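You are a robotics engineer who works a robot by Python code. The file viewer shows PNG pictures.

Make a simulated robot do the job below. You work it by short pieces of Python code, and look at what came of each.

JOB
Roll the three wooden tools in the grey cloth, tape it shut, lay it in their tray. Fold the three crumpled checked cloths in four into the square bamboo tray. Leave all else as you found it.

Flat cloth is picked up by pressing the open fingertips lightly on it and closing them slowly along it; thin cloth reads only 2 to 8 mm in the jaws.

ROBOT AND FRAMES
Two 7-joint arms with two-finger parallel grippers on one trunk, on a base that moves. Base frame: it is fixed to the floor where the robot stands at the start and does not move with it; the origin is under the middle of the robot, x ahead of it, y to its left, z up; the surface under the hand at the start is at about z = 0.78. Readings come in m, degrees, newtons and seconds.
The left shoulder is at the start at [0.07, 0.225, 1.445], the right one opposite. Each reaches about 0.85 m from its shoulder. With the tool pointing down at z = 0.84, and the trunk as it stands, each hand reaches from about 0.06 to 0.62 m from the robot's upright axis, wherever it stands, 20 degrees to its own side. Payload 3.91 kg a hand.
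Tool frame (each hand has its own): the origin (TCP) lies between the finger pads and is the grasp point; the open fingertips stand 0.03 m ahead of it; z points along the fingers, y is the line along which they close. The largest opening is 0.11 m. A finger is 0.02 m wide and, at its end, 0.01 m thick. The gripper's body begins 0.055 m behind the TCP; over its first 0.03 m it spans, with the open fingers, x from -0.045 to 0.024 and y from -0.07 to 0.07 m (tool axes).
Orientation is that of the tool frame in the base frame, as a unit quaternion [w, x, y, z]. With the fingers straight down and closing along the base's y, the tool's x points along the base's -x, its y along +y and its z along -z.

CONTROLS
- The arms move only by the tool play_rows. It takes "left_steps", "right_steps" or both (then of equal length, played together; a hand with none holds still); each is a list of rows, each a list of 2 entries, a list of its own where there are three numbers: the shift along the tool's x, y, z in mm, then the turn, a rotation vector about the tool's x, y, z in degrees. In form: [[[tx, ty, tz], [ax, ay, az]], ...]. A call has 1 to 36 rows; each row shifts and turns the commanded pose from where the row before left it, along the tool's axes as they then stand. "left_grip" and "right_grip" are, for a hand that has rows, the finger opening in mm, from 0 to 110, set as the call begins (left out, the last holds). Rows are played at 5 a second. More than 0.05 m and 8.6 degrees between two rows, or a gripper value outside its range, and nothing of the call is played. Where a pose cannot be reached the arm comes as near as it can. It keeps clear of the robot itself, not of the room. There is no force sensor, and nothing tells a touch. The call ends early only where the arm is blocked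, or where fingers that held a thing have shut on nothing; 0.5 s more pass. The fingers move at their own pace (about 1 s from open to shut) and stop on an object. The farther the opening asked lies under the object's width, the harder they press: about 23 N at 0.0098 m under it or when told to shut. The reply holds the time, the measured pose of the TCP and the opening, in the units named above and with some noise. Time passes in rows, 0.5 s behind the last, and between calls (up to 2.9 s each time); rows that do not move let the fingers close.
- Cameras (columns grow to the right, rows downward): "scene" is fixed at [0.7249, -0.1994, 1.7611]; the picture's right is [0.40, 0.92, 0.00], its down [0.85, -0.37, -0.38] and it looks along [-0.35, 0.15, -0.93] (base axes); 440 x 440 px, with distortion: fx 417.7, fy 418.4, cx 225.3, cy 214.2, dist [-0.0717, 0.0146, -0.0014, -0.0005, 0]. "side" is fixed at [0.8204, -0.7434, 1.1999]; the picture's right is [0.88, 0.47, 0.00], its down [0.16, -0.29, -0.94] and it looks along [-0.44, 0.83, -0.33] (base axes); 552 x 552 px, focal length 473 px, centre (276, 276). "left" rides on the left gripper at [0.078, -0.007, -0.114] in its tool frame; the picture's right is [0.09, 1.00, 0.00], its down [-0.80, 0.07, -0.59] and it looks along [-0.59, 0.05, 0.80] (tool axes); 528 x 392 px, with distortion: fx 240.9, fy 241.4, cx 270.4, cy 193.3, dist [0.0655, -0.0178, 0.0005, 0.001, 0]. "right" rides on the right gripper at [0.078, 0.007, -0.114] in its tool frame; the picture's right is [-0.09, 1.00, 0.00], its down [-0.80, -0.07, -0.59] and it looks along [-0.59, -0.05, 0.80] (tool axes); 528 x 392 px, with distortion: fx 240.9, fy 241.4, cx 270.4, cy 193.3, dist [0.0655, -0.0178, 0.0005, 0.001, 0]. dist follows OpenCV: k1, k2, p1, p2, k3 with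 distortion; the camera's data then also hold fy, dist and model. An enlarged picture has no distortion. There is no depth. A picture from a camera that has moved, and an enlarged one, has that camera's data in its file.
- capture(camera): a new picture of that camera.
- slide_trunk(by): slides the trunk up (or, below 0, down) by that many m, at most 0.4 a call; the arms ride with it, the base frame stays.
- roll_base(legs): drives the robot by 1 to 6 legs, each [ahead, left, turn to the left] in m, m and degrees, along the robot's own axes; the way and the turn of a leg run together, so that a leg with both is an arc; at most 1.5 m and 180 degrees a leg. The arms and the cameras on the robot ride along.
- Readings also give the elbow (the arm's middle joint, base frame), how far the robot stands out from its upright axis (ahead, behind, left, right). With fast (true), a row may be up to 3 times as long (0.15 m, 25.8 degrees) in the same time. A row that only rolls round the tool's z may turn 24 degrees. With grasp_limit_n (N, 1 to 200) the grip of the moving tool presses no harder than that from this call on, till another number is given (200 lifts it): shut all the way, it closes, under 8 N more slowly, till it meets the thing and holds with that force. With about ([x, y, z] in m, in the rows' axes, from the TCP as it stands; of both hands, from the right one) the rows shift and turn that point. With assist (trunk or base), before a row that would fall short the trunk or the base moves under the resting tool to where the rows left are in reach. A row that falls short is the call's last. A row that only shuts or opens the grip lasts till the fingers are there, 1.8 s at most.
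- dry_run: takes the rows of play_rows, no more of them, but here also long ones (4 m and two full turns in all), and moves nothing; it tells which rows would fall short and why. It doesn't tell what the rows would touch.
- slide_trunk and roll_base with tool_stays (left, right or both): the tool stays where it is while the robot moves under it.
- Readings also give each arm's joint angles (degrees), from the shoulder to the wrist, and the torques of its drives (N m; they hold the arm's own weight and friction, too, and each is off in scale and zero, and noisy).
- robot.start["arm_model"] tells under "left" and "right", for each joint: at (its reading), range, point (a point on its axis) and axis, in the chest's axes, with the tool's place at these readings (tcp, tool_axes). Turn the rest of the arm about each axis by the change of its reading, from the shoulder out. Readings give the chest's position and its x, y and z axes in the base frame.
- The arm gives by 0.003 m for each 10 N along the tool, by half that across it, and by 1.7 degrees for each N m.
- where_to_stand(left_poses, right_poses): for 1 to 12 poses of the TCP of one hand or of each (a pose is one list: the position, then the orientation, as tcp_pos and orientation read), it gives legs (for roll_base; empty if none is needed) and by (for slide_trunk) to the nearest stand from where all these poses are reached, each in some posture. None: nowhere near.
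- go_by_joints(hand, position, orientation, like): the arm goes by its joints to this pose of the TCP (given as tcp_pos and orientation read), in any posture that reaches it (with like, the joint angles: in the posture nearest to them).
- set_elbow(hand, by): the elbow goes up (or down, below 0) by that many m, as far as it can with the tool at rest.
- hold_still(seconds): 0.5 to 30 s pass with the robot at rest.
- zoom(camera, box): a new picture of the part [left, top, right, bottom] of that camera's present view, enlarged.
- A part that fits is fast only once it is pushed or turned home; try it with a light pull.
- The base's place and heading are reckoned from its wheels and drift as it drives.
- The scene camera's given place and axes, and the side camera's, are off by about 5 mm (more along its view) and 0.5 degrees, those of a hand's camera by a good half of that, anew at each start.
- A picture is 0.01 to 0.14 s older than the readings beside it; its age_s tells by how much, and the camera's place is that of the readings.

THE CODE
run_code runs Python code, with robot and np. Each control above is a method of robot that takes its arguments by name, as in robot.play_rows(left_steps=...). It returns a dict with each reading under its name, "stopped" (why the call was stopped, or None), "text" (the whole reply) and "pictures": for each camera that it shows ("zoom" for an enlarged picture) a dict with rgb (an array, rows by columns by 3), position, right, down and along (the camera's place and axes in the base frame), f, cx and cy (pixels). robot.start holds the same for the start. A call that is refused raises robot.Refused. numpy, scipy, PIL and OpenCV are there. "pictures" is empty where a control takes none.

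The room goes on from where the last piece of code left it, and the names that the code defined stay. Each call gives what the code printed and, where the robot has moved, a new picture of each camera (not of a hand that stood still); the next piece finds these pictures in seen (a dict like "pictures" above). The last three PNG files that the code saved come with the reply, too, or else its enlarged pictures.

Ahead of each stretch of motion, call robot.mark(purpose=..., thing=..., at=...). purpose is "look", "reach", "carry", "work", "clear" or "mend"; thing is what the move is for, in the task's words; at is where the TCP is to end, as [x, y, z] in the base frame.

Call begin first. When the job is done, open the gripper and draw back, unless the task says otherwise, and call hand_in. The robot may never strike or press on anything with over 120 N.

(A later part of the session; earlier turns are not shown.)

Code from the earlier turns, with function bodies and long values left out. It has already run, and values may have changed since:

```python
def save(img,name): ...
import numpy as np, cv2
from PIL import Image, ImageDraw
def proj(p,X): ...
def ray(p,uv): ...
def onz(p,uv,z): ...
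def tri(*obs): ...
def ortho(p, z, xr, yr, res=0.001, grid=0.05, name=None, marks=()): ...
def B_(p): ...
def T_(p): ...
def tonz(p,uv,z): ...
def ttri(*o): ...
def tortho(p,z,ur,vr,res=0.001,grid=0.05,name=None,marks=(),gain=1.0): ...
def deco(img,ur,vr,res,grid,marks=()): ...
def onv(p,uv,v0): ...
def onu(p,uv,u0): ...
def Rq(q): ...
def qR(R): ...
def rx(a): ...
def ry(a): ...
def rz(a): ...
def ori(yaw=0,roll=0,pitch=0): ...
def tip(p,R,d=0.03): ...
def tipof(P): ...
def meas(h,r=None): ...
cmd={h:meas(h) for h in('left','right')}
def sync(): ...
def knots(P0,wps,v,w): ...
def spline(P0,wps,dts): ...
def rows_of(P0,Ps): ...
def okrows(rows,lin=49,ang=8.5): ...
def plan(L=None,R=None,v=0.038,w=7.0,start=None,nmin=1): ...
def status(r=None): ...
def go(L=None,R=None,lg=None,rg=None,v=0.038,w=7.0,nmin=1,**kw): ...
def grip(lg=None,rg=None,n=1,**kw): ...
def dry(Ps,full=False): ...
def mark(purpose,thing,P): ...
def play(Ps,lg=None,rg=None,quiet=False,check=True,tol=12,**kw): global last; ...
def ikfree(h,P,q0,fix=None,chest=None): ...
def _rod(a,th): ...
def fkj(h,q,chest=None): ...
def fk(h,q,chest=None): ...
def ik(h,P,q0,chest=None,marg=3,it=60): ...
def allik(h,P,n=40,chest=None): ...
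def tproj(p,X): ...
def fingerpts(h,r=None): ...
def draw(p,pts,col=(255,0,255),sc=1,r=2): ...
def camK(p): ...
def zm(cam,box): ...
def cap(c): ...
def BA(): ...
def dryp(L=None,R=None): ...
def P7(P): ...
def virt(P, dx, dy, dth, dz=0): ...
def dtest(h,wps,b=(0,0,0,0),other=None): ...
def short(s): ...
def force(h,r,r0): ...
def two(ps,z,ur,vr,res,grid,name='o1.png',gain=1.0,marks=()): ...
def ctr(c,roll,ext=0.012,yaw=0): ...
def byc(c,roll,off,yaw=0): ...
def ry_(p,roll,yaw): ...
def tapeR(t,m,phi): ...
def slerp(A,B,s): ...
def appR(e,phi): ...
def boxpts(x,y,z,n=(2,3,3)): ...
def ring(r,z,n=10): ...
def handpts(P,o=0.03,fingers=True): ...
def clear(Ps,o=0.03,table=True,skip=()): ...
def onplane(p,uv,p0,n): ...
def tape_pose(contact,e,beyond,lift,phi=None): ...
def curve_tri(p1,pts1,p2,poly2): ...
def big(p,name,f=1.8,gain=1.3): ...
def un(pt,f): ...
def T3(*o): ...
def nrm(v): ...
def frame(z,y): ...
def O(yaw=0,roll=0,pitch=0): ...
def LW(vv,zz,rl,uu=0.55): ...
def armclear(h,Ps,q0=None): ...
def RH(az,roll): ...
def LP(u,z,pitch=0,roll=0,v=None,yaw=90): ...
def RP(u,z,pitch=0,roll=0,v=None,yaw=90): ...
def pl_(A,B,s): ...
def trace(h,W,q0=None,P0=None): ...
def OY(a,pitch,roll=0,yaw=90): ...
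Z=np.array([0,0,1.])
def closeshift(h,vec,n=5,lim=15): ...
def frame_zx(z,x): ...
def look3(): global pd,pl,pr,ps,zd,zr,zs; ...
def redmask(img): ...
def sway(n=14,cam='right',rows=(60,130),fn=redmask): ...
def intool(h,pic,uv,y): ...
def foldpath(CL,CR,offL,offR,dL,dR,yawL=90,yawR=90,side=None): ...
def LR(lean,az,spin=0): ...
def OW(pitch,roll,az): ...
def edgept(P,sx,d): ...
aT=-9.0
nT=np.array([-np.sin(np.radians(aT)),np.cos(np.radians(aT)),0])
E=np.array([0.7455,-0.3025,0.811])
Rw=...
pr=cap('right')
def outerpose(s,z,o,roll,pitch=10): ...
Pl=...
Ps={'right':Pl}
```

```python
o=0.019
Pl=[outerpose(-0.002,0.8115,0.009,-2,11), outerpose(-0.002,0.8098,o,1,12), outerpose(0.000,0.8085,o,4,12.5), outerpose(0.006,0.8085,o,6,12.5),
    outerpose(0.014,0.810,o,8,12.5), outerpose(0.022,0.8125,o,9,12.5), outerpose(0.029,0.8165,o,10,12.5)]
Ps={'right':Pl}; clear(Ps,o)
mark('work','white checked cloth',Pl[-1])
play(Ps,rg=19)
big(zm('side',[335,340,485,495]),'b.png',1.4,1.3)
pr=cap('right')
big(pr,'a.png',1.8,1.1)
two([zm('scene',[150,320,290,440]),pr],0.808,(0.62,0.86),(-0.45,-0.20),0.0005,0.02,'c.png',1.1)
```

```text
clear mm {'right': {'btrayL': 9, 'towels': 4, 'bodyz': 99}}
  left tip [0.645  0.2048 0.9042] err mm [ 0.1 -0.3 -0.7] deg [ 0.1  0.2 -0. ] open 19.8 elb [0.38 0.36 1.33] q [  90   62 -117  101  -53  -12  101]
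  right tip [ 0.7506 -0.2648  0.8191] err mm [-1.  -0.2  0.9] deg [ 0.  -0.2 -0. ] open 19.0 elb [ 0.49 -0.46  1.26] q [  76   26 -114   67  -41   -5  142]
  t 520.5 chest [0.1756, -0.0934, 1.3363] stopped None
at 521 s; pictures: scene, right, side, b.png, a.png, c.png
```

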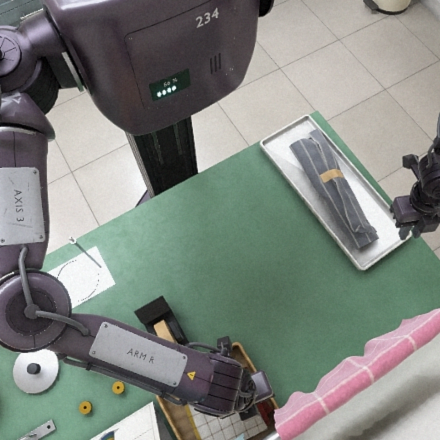

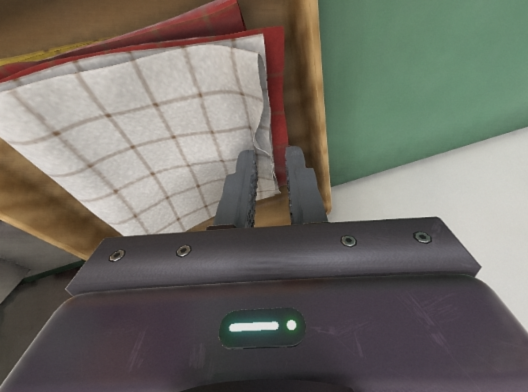

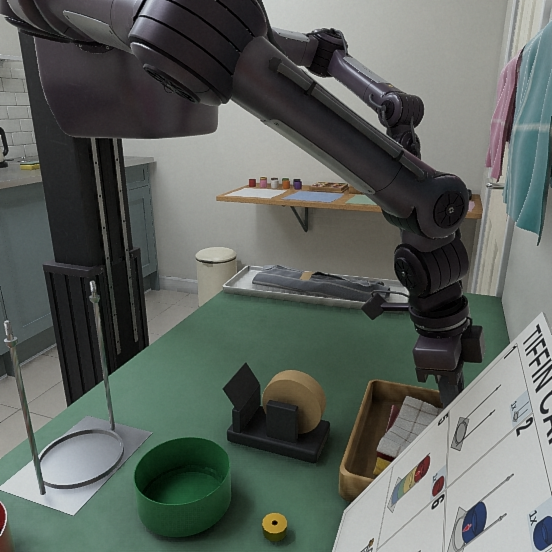

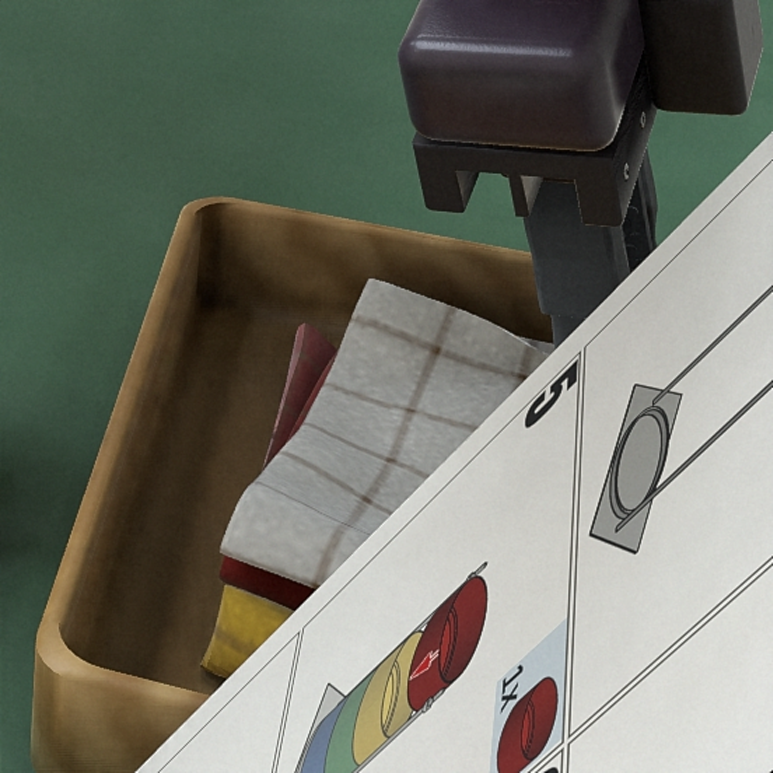

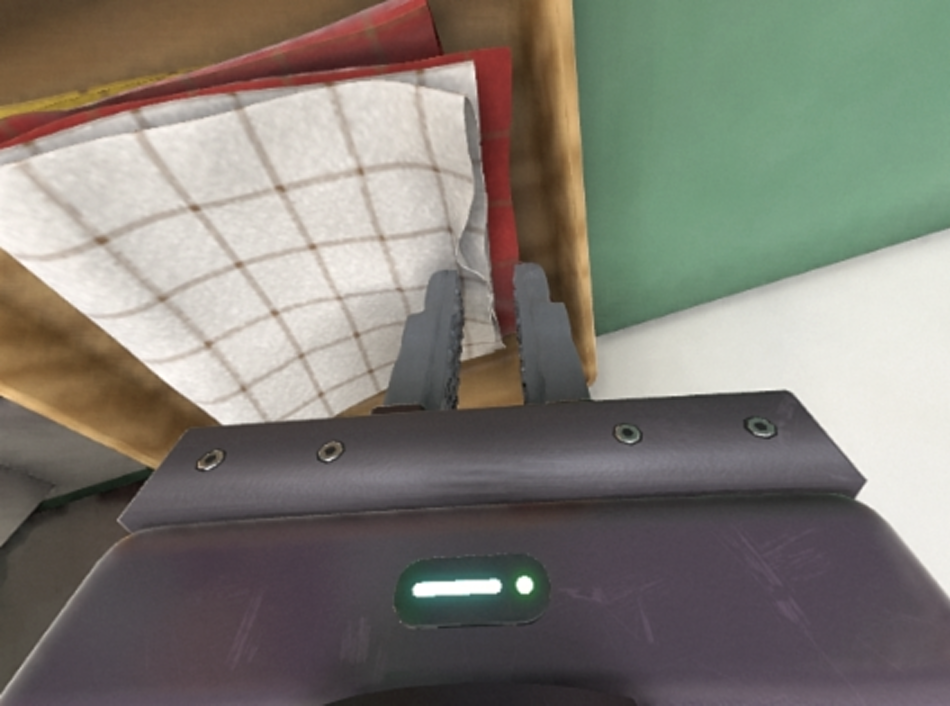

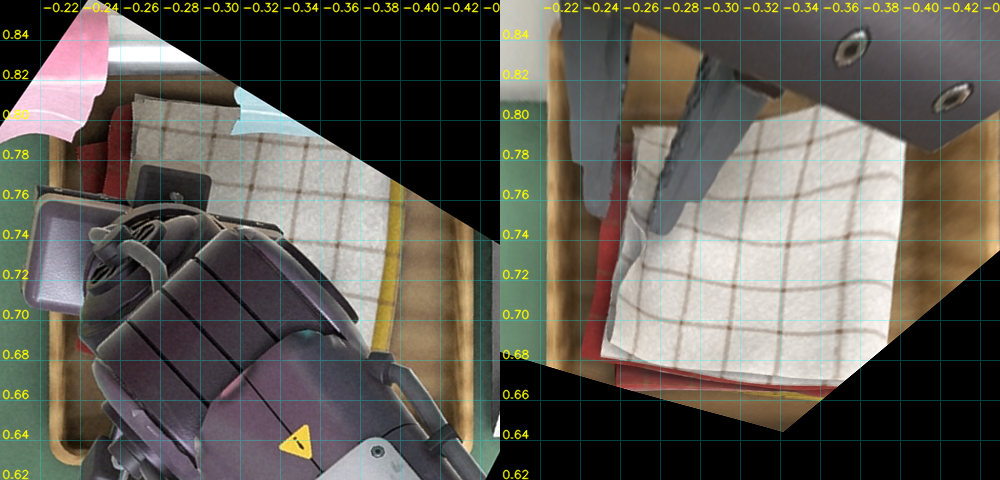

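```python
t0=tipof(cmd['right'])
Rw=[tip(t0+np.array([-0.001,0.002,0.022]),OY(-8,14,9,0))+(0.016,), tip((0.70,-0.262,0.905),OY(-3,15,5,0)), tip((0.56,-0.25,0.99),OY(5,12,0,0))]
tl=tipof(cmd['left'])
Lw=[tip(tl+np.array([-0.004,0.002,0.012]),OY(0,12,0,-25)), tip((0.61,0.222,0.955),OY(0,12,0,-22)), tip((0.54,0.25,1.0),OY(0,12,0,-18))]
Ps=plan(Lw,Rw); clear({'right':Ps['right'][:3]},0.02); clear({'right':Ps['right'][3:],'left':Ps['left']},0.06); print(len(Ps['right']))
for h in Ps: armclear(h,Ps[h])
print(dtest('right',[w[:2] for w in Rw],other=[w[:2] for w in Lw]))
print([np.round(tipof(P),3) for P in Ps['right']])
```

```text
clear mm {'right': {'btrayL': 11, 'towels': 16, 'bodyz': 111}}
clear mm {'right': {'bodyz': 191}, 'left': {'bodyz': 202}}
9
left forearm clear mm {} q end [ 102.   90. -113.  125.  -71.  -12.  104.] 0.2
right forearm clear mm {'towels': 21} q end [  97.   42. -110.  124.  -71.  -16.  165.] 0.0
ok
[array([ 0.751, -0.264,  0.827]), array([ 0.75 , -0.263,  0.842]), array([ 0.732, -0.262,  0.87 ]), array([ 0.703, -0.262,  0.902]), array([ 0.674, -0.261,  0.925]), array([ 0.64 , -0.258,  0.947]), array([ 0.605, -0.254,  0.966]), array([ 0.577, -0.252,  0.981]), array([ 0.56, -0.25,  0.99])]
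at 521 s; pictures: scene, side
```

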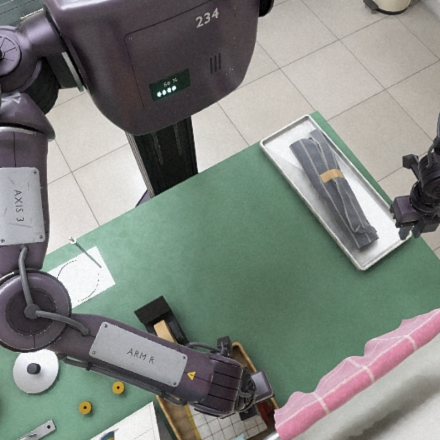

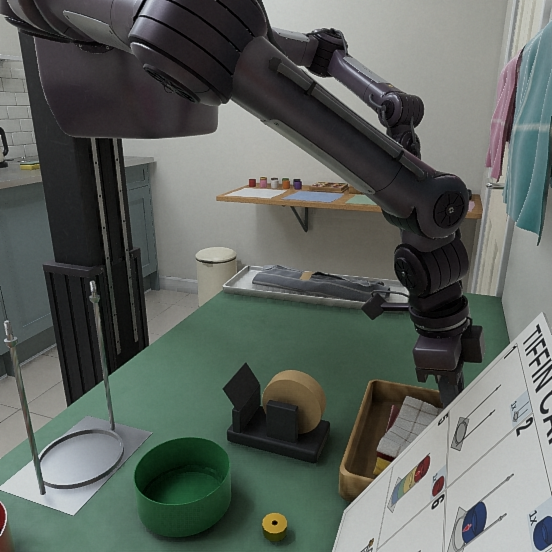

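```python
Rw=[tip(t0+np.array([-0.001,0.002,0.022]),OY(-8,14,9,0))+(0.016,), tip((0.685,-0.262,0.918),OY(-2,15,4,0))]
mark('clear','white checked cloth',Rw[-1])
go(R=Rw)
big(zm('side',[335,360,465,495]),'b.png',1.4,1.3)
pr=cap('right')
big(pr,'a.png',1.8,1.1)
two([zm('scene',[150,320,290,440]),pr],0.81,(0.62,0.86),(-0.45,-0.20),0.0004,0.02,'c.png',1.1)
```

```text
left tip [0.6454 0.2044 0.904 ] err mm [ 0.5 -0.7 -0.9] deg [ 0.1  0.2 -0. ] open 19.8 elb [0.38 0.36 1.32] q [  90   62 -117  101  -54  -12  101]
  right tip [ 0.6842 -0.2622  0.9185] err mm [-0.7 -0.1  0.5] deg [-0.1  0.1 -0.1] open 19.0 elb [ 0.48 -0.51  1.32] q [  88   37 -112   97  -56  -16  150]
  t 522.3 chest [0.1756, -0.0938, 1.3344] stopped None
at 522 s; pictures: scene, right, side, b.png, a.png, c.png
```

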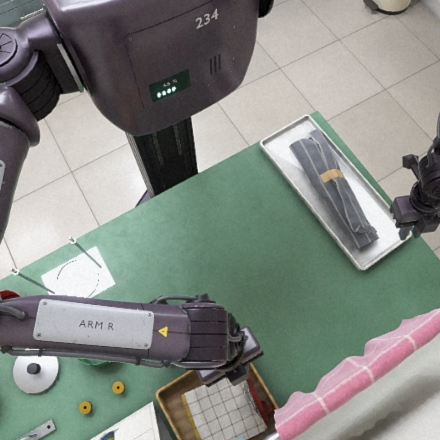

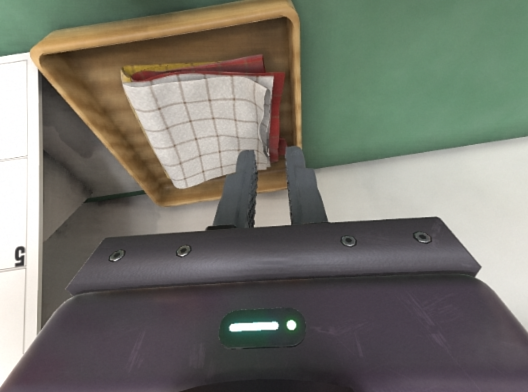

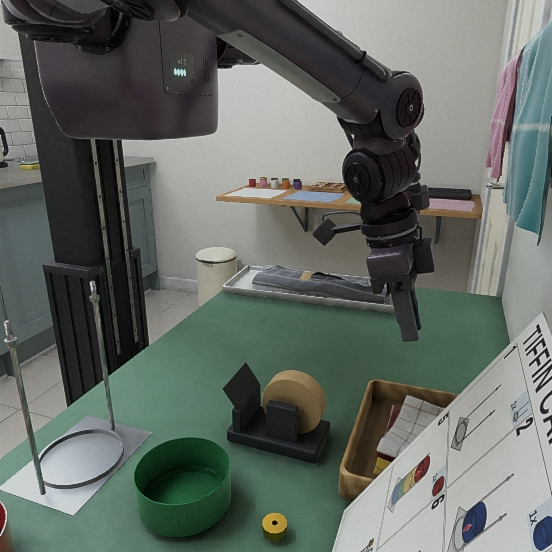

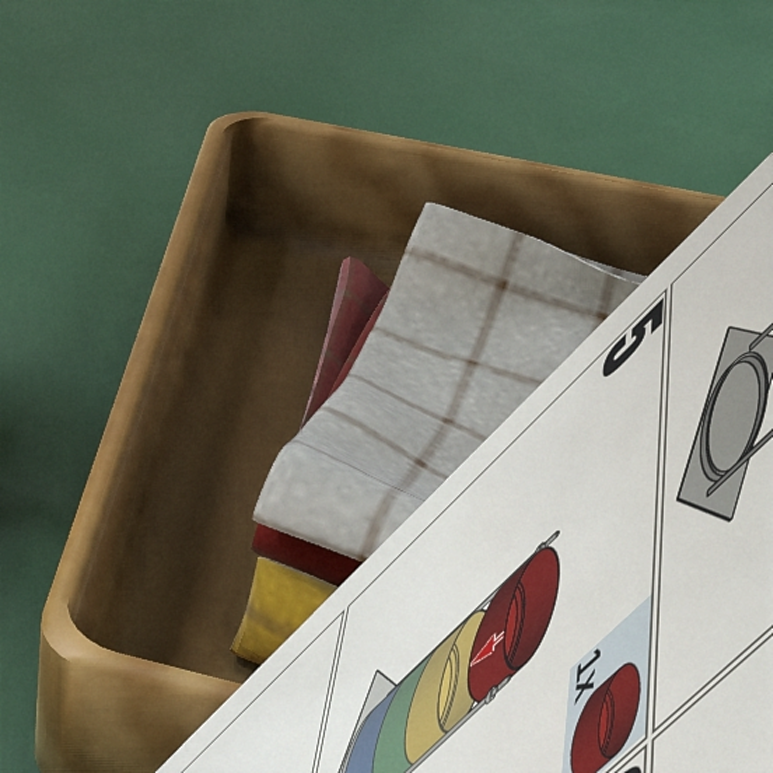

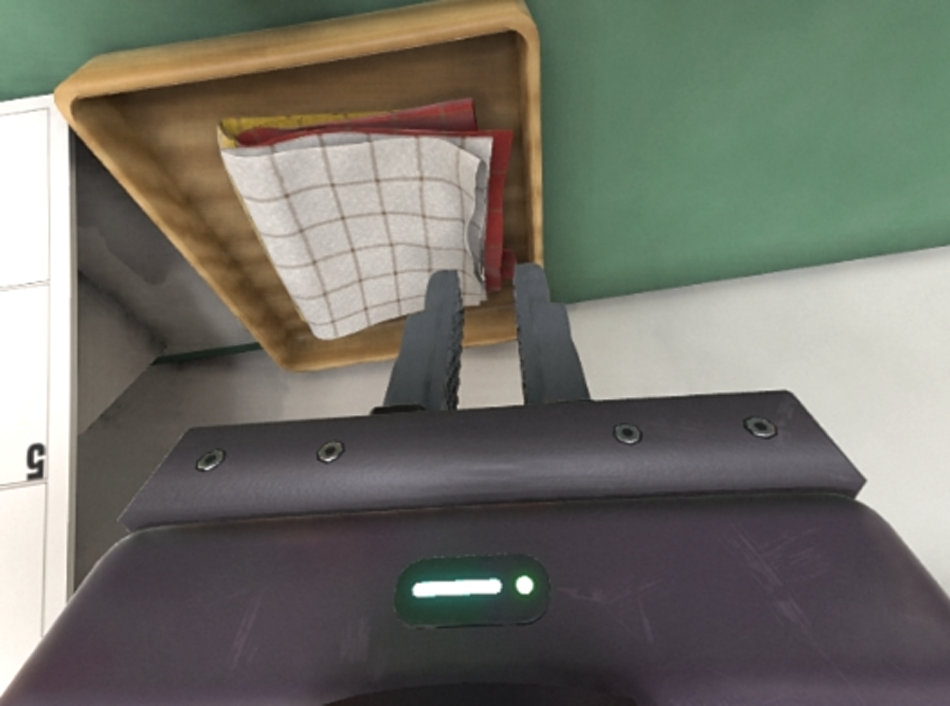

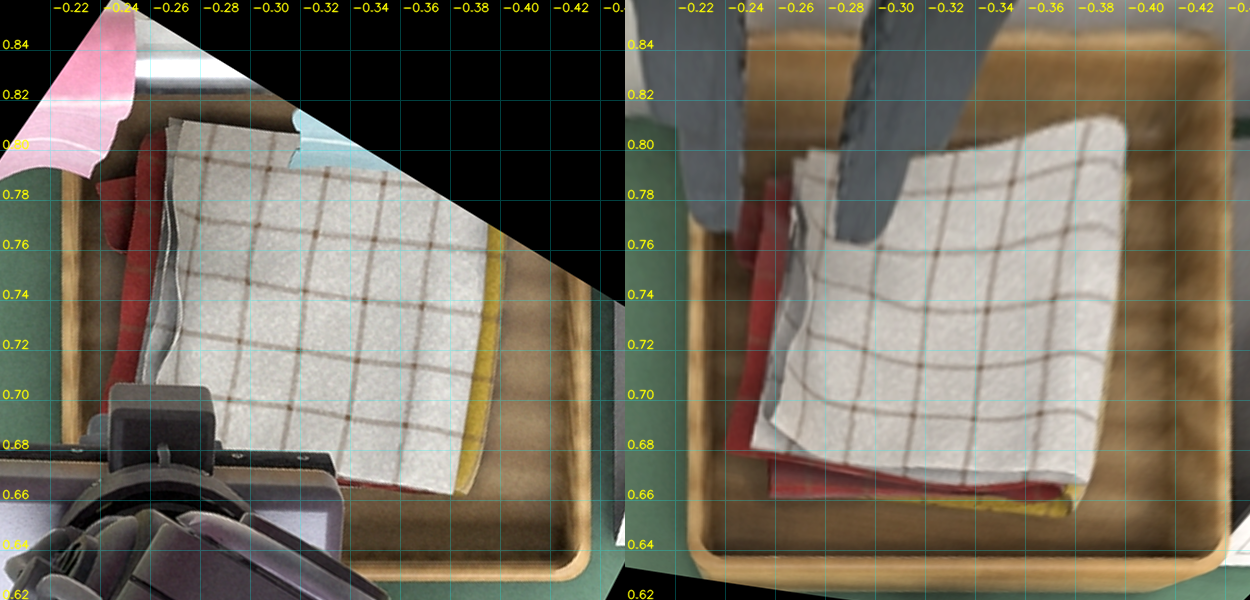

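```python
tl=tipof(cmd['left'])
Rw=[tip((0.61,-0.25,0.965),OY(3,14,2,0)), tip((0.50,-0.22,0.995),OY(10,12,0,0))]
Lw=[tip((0.61,0.235,0.96),OY(0,12,0,-22)), tip((0.53,0.33,1.0),OY(0,12,0,-15))]
Ps=plan(Lw,Rw); clear(Ps,0.07)
for h in Ps: armclear(h,Ps[h])
t=dtest('right',Rw,other=Lw); print(t)
if t=='ok':
    mark('clear','checked cloths',Rw[-1])
    play(Ps,lg=70,rg=70)
    s0=robot.start['pictures']
    Image.fromarray(cv2.resize(np.hstack([s0['scene']['rgb'],cap('scene')['rgb']]),None,fx=1.7,fy=1.7,interpolation=cv2.INTER_CUBIC)).save('a.png')
    Image.fromarray(cv2.resize(np.hstack([s0['side']['rgb'],cap('side')['rgb']]),None,fx=1.35,fy=1.35,interpolation=cv2.INTER_CUBIC)).save('b.png')
    Image.fromarray(cv2.resize(np.hstack([zm('scene',[150,320,290,440])['rgb'],zm('scene',[255,110,420,275])['rgb']]),None,fx=1.7,fy=1.7,interpolation=cv2.INTER_CUBIC)).save('c.png')
```

```text
clear mm {'left': {'bodyz': 213}, 'right': {'bodyz': 223}}
left forearm clear mm {} q end [ 104.  100. -111.  116.  -72.   -9.   90.] 0.0
right forearm clear mm {} q end [ 85.  41. -97. 133. -81. -21. 169.] 8.6
ok
  left tip [0.5302 0.3289 0.9995] err mm [ 0.2 -1.2 -0.5] deg [ 0.2  0.  -0.3] open 69.9 elb [0.19 0.41 1.32] q [ 100  100 -108  117  -72   -9   90]
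  right tip [ 0.5006 -0.2222  0.9948] err mm [ 0.8 -2.4 -0.1] deg [0.3 0.3 0.2] open 69.5 elb [ 0.47 -0.52  1.31] q [ 84  40 -96 133 -84 -22 173]
  t 524.2 chest [0.1735, -0.0938, 1.3352] stopped None
at 524 s; pictures: scene, right, left, side, a.png, b.png, c.png
```

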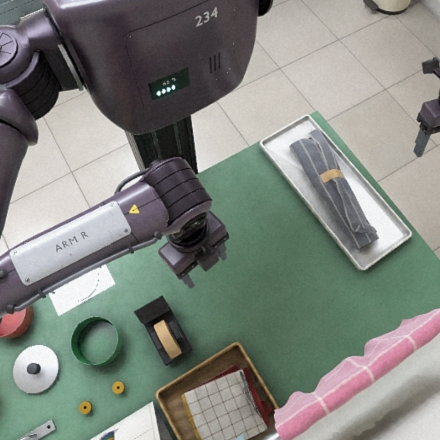

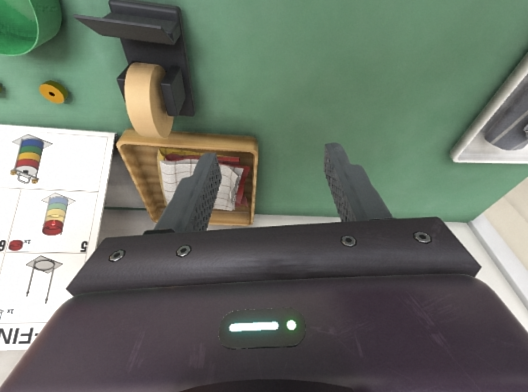

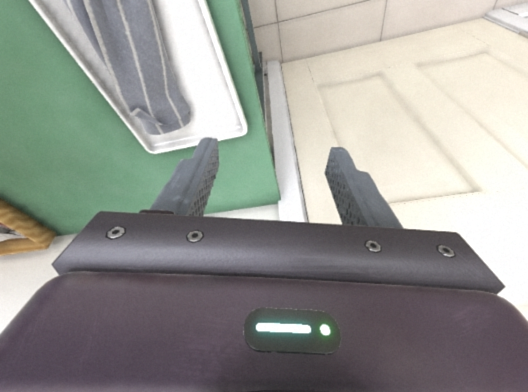

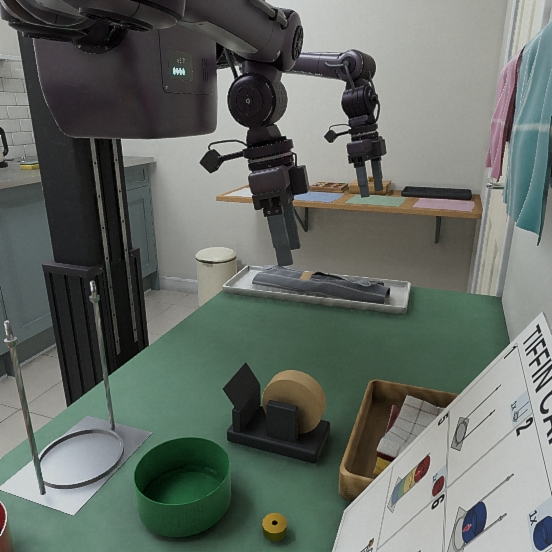

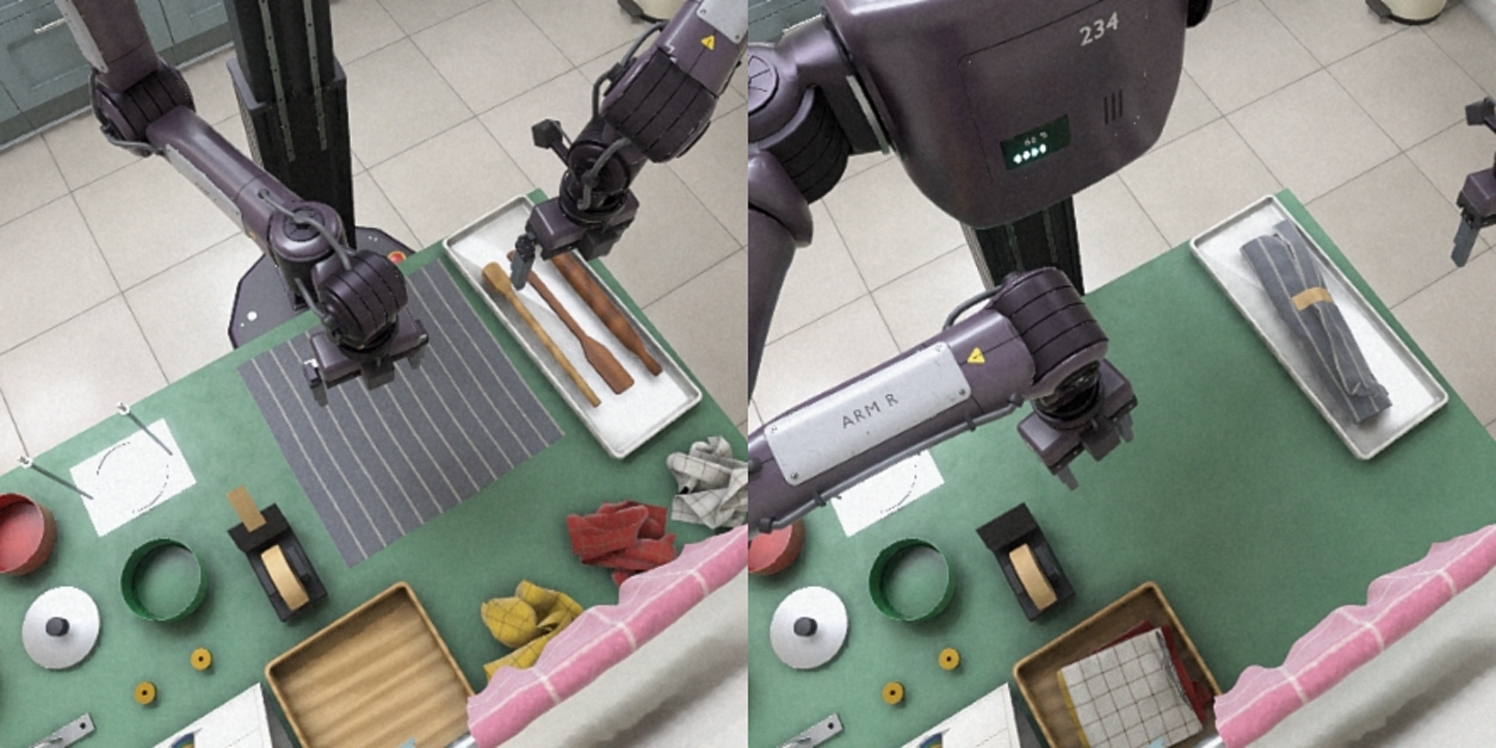

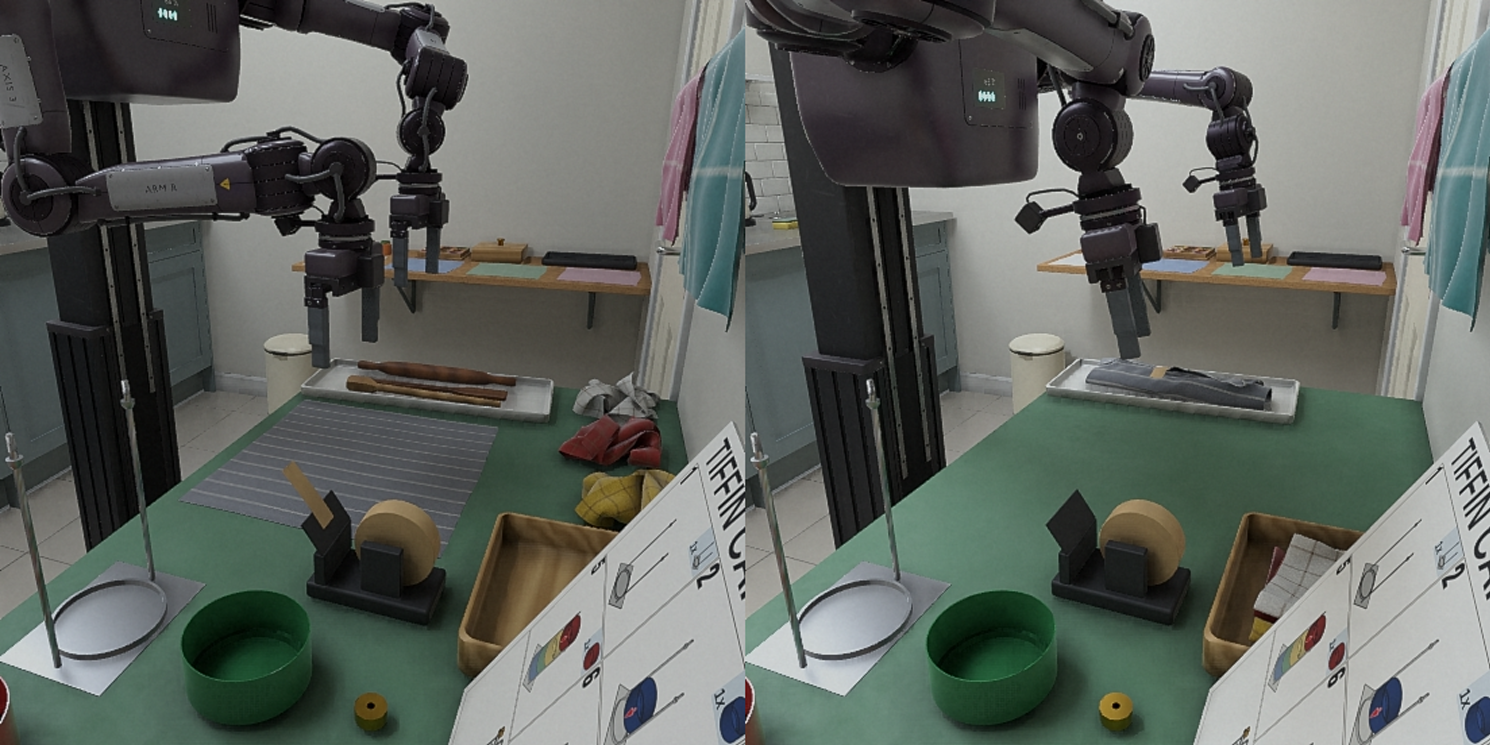

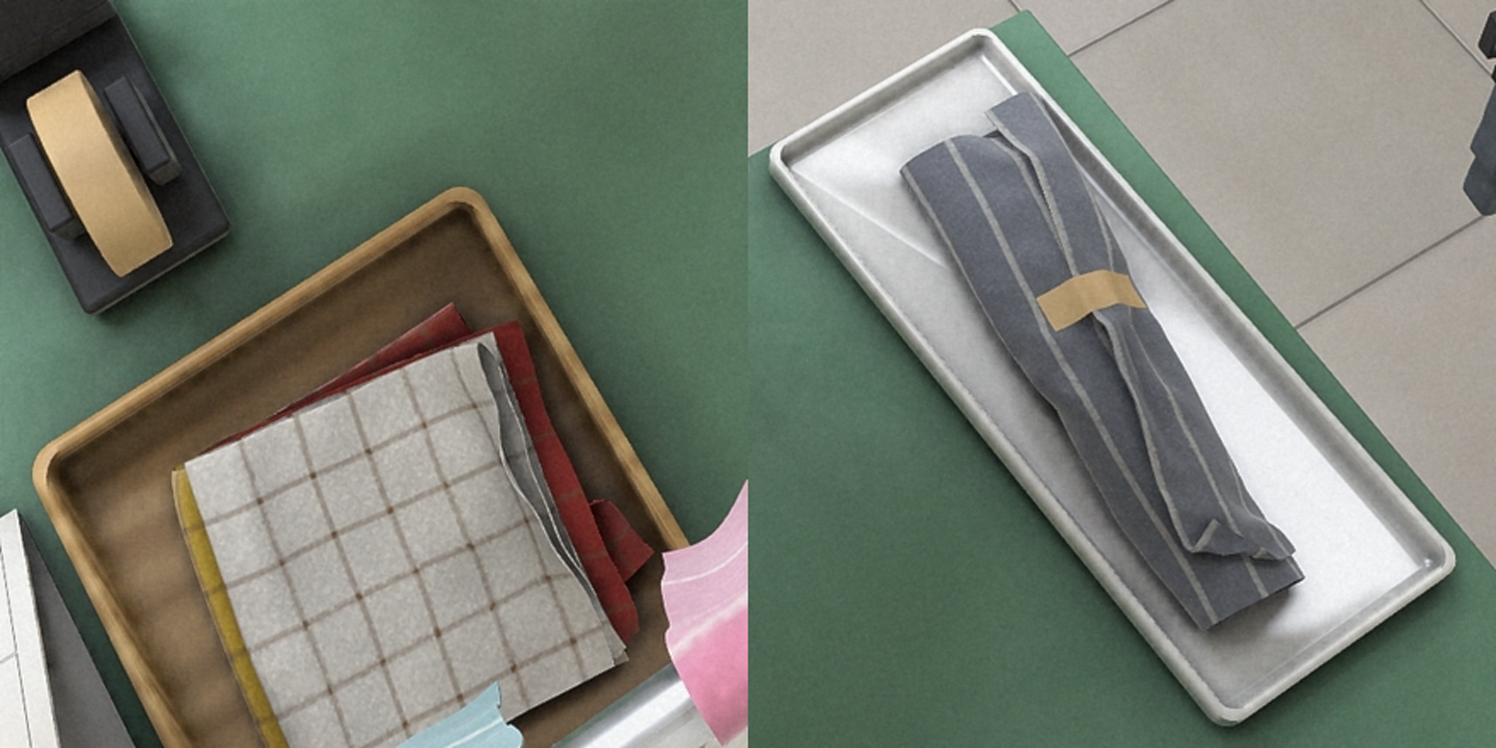

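Request:
hand_in()

```text
Handed in.
```

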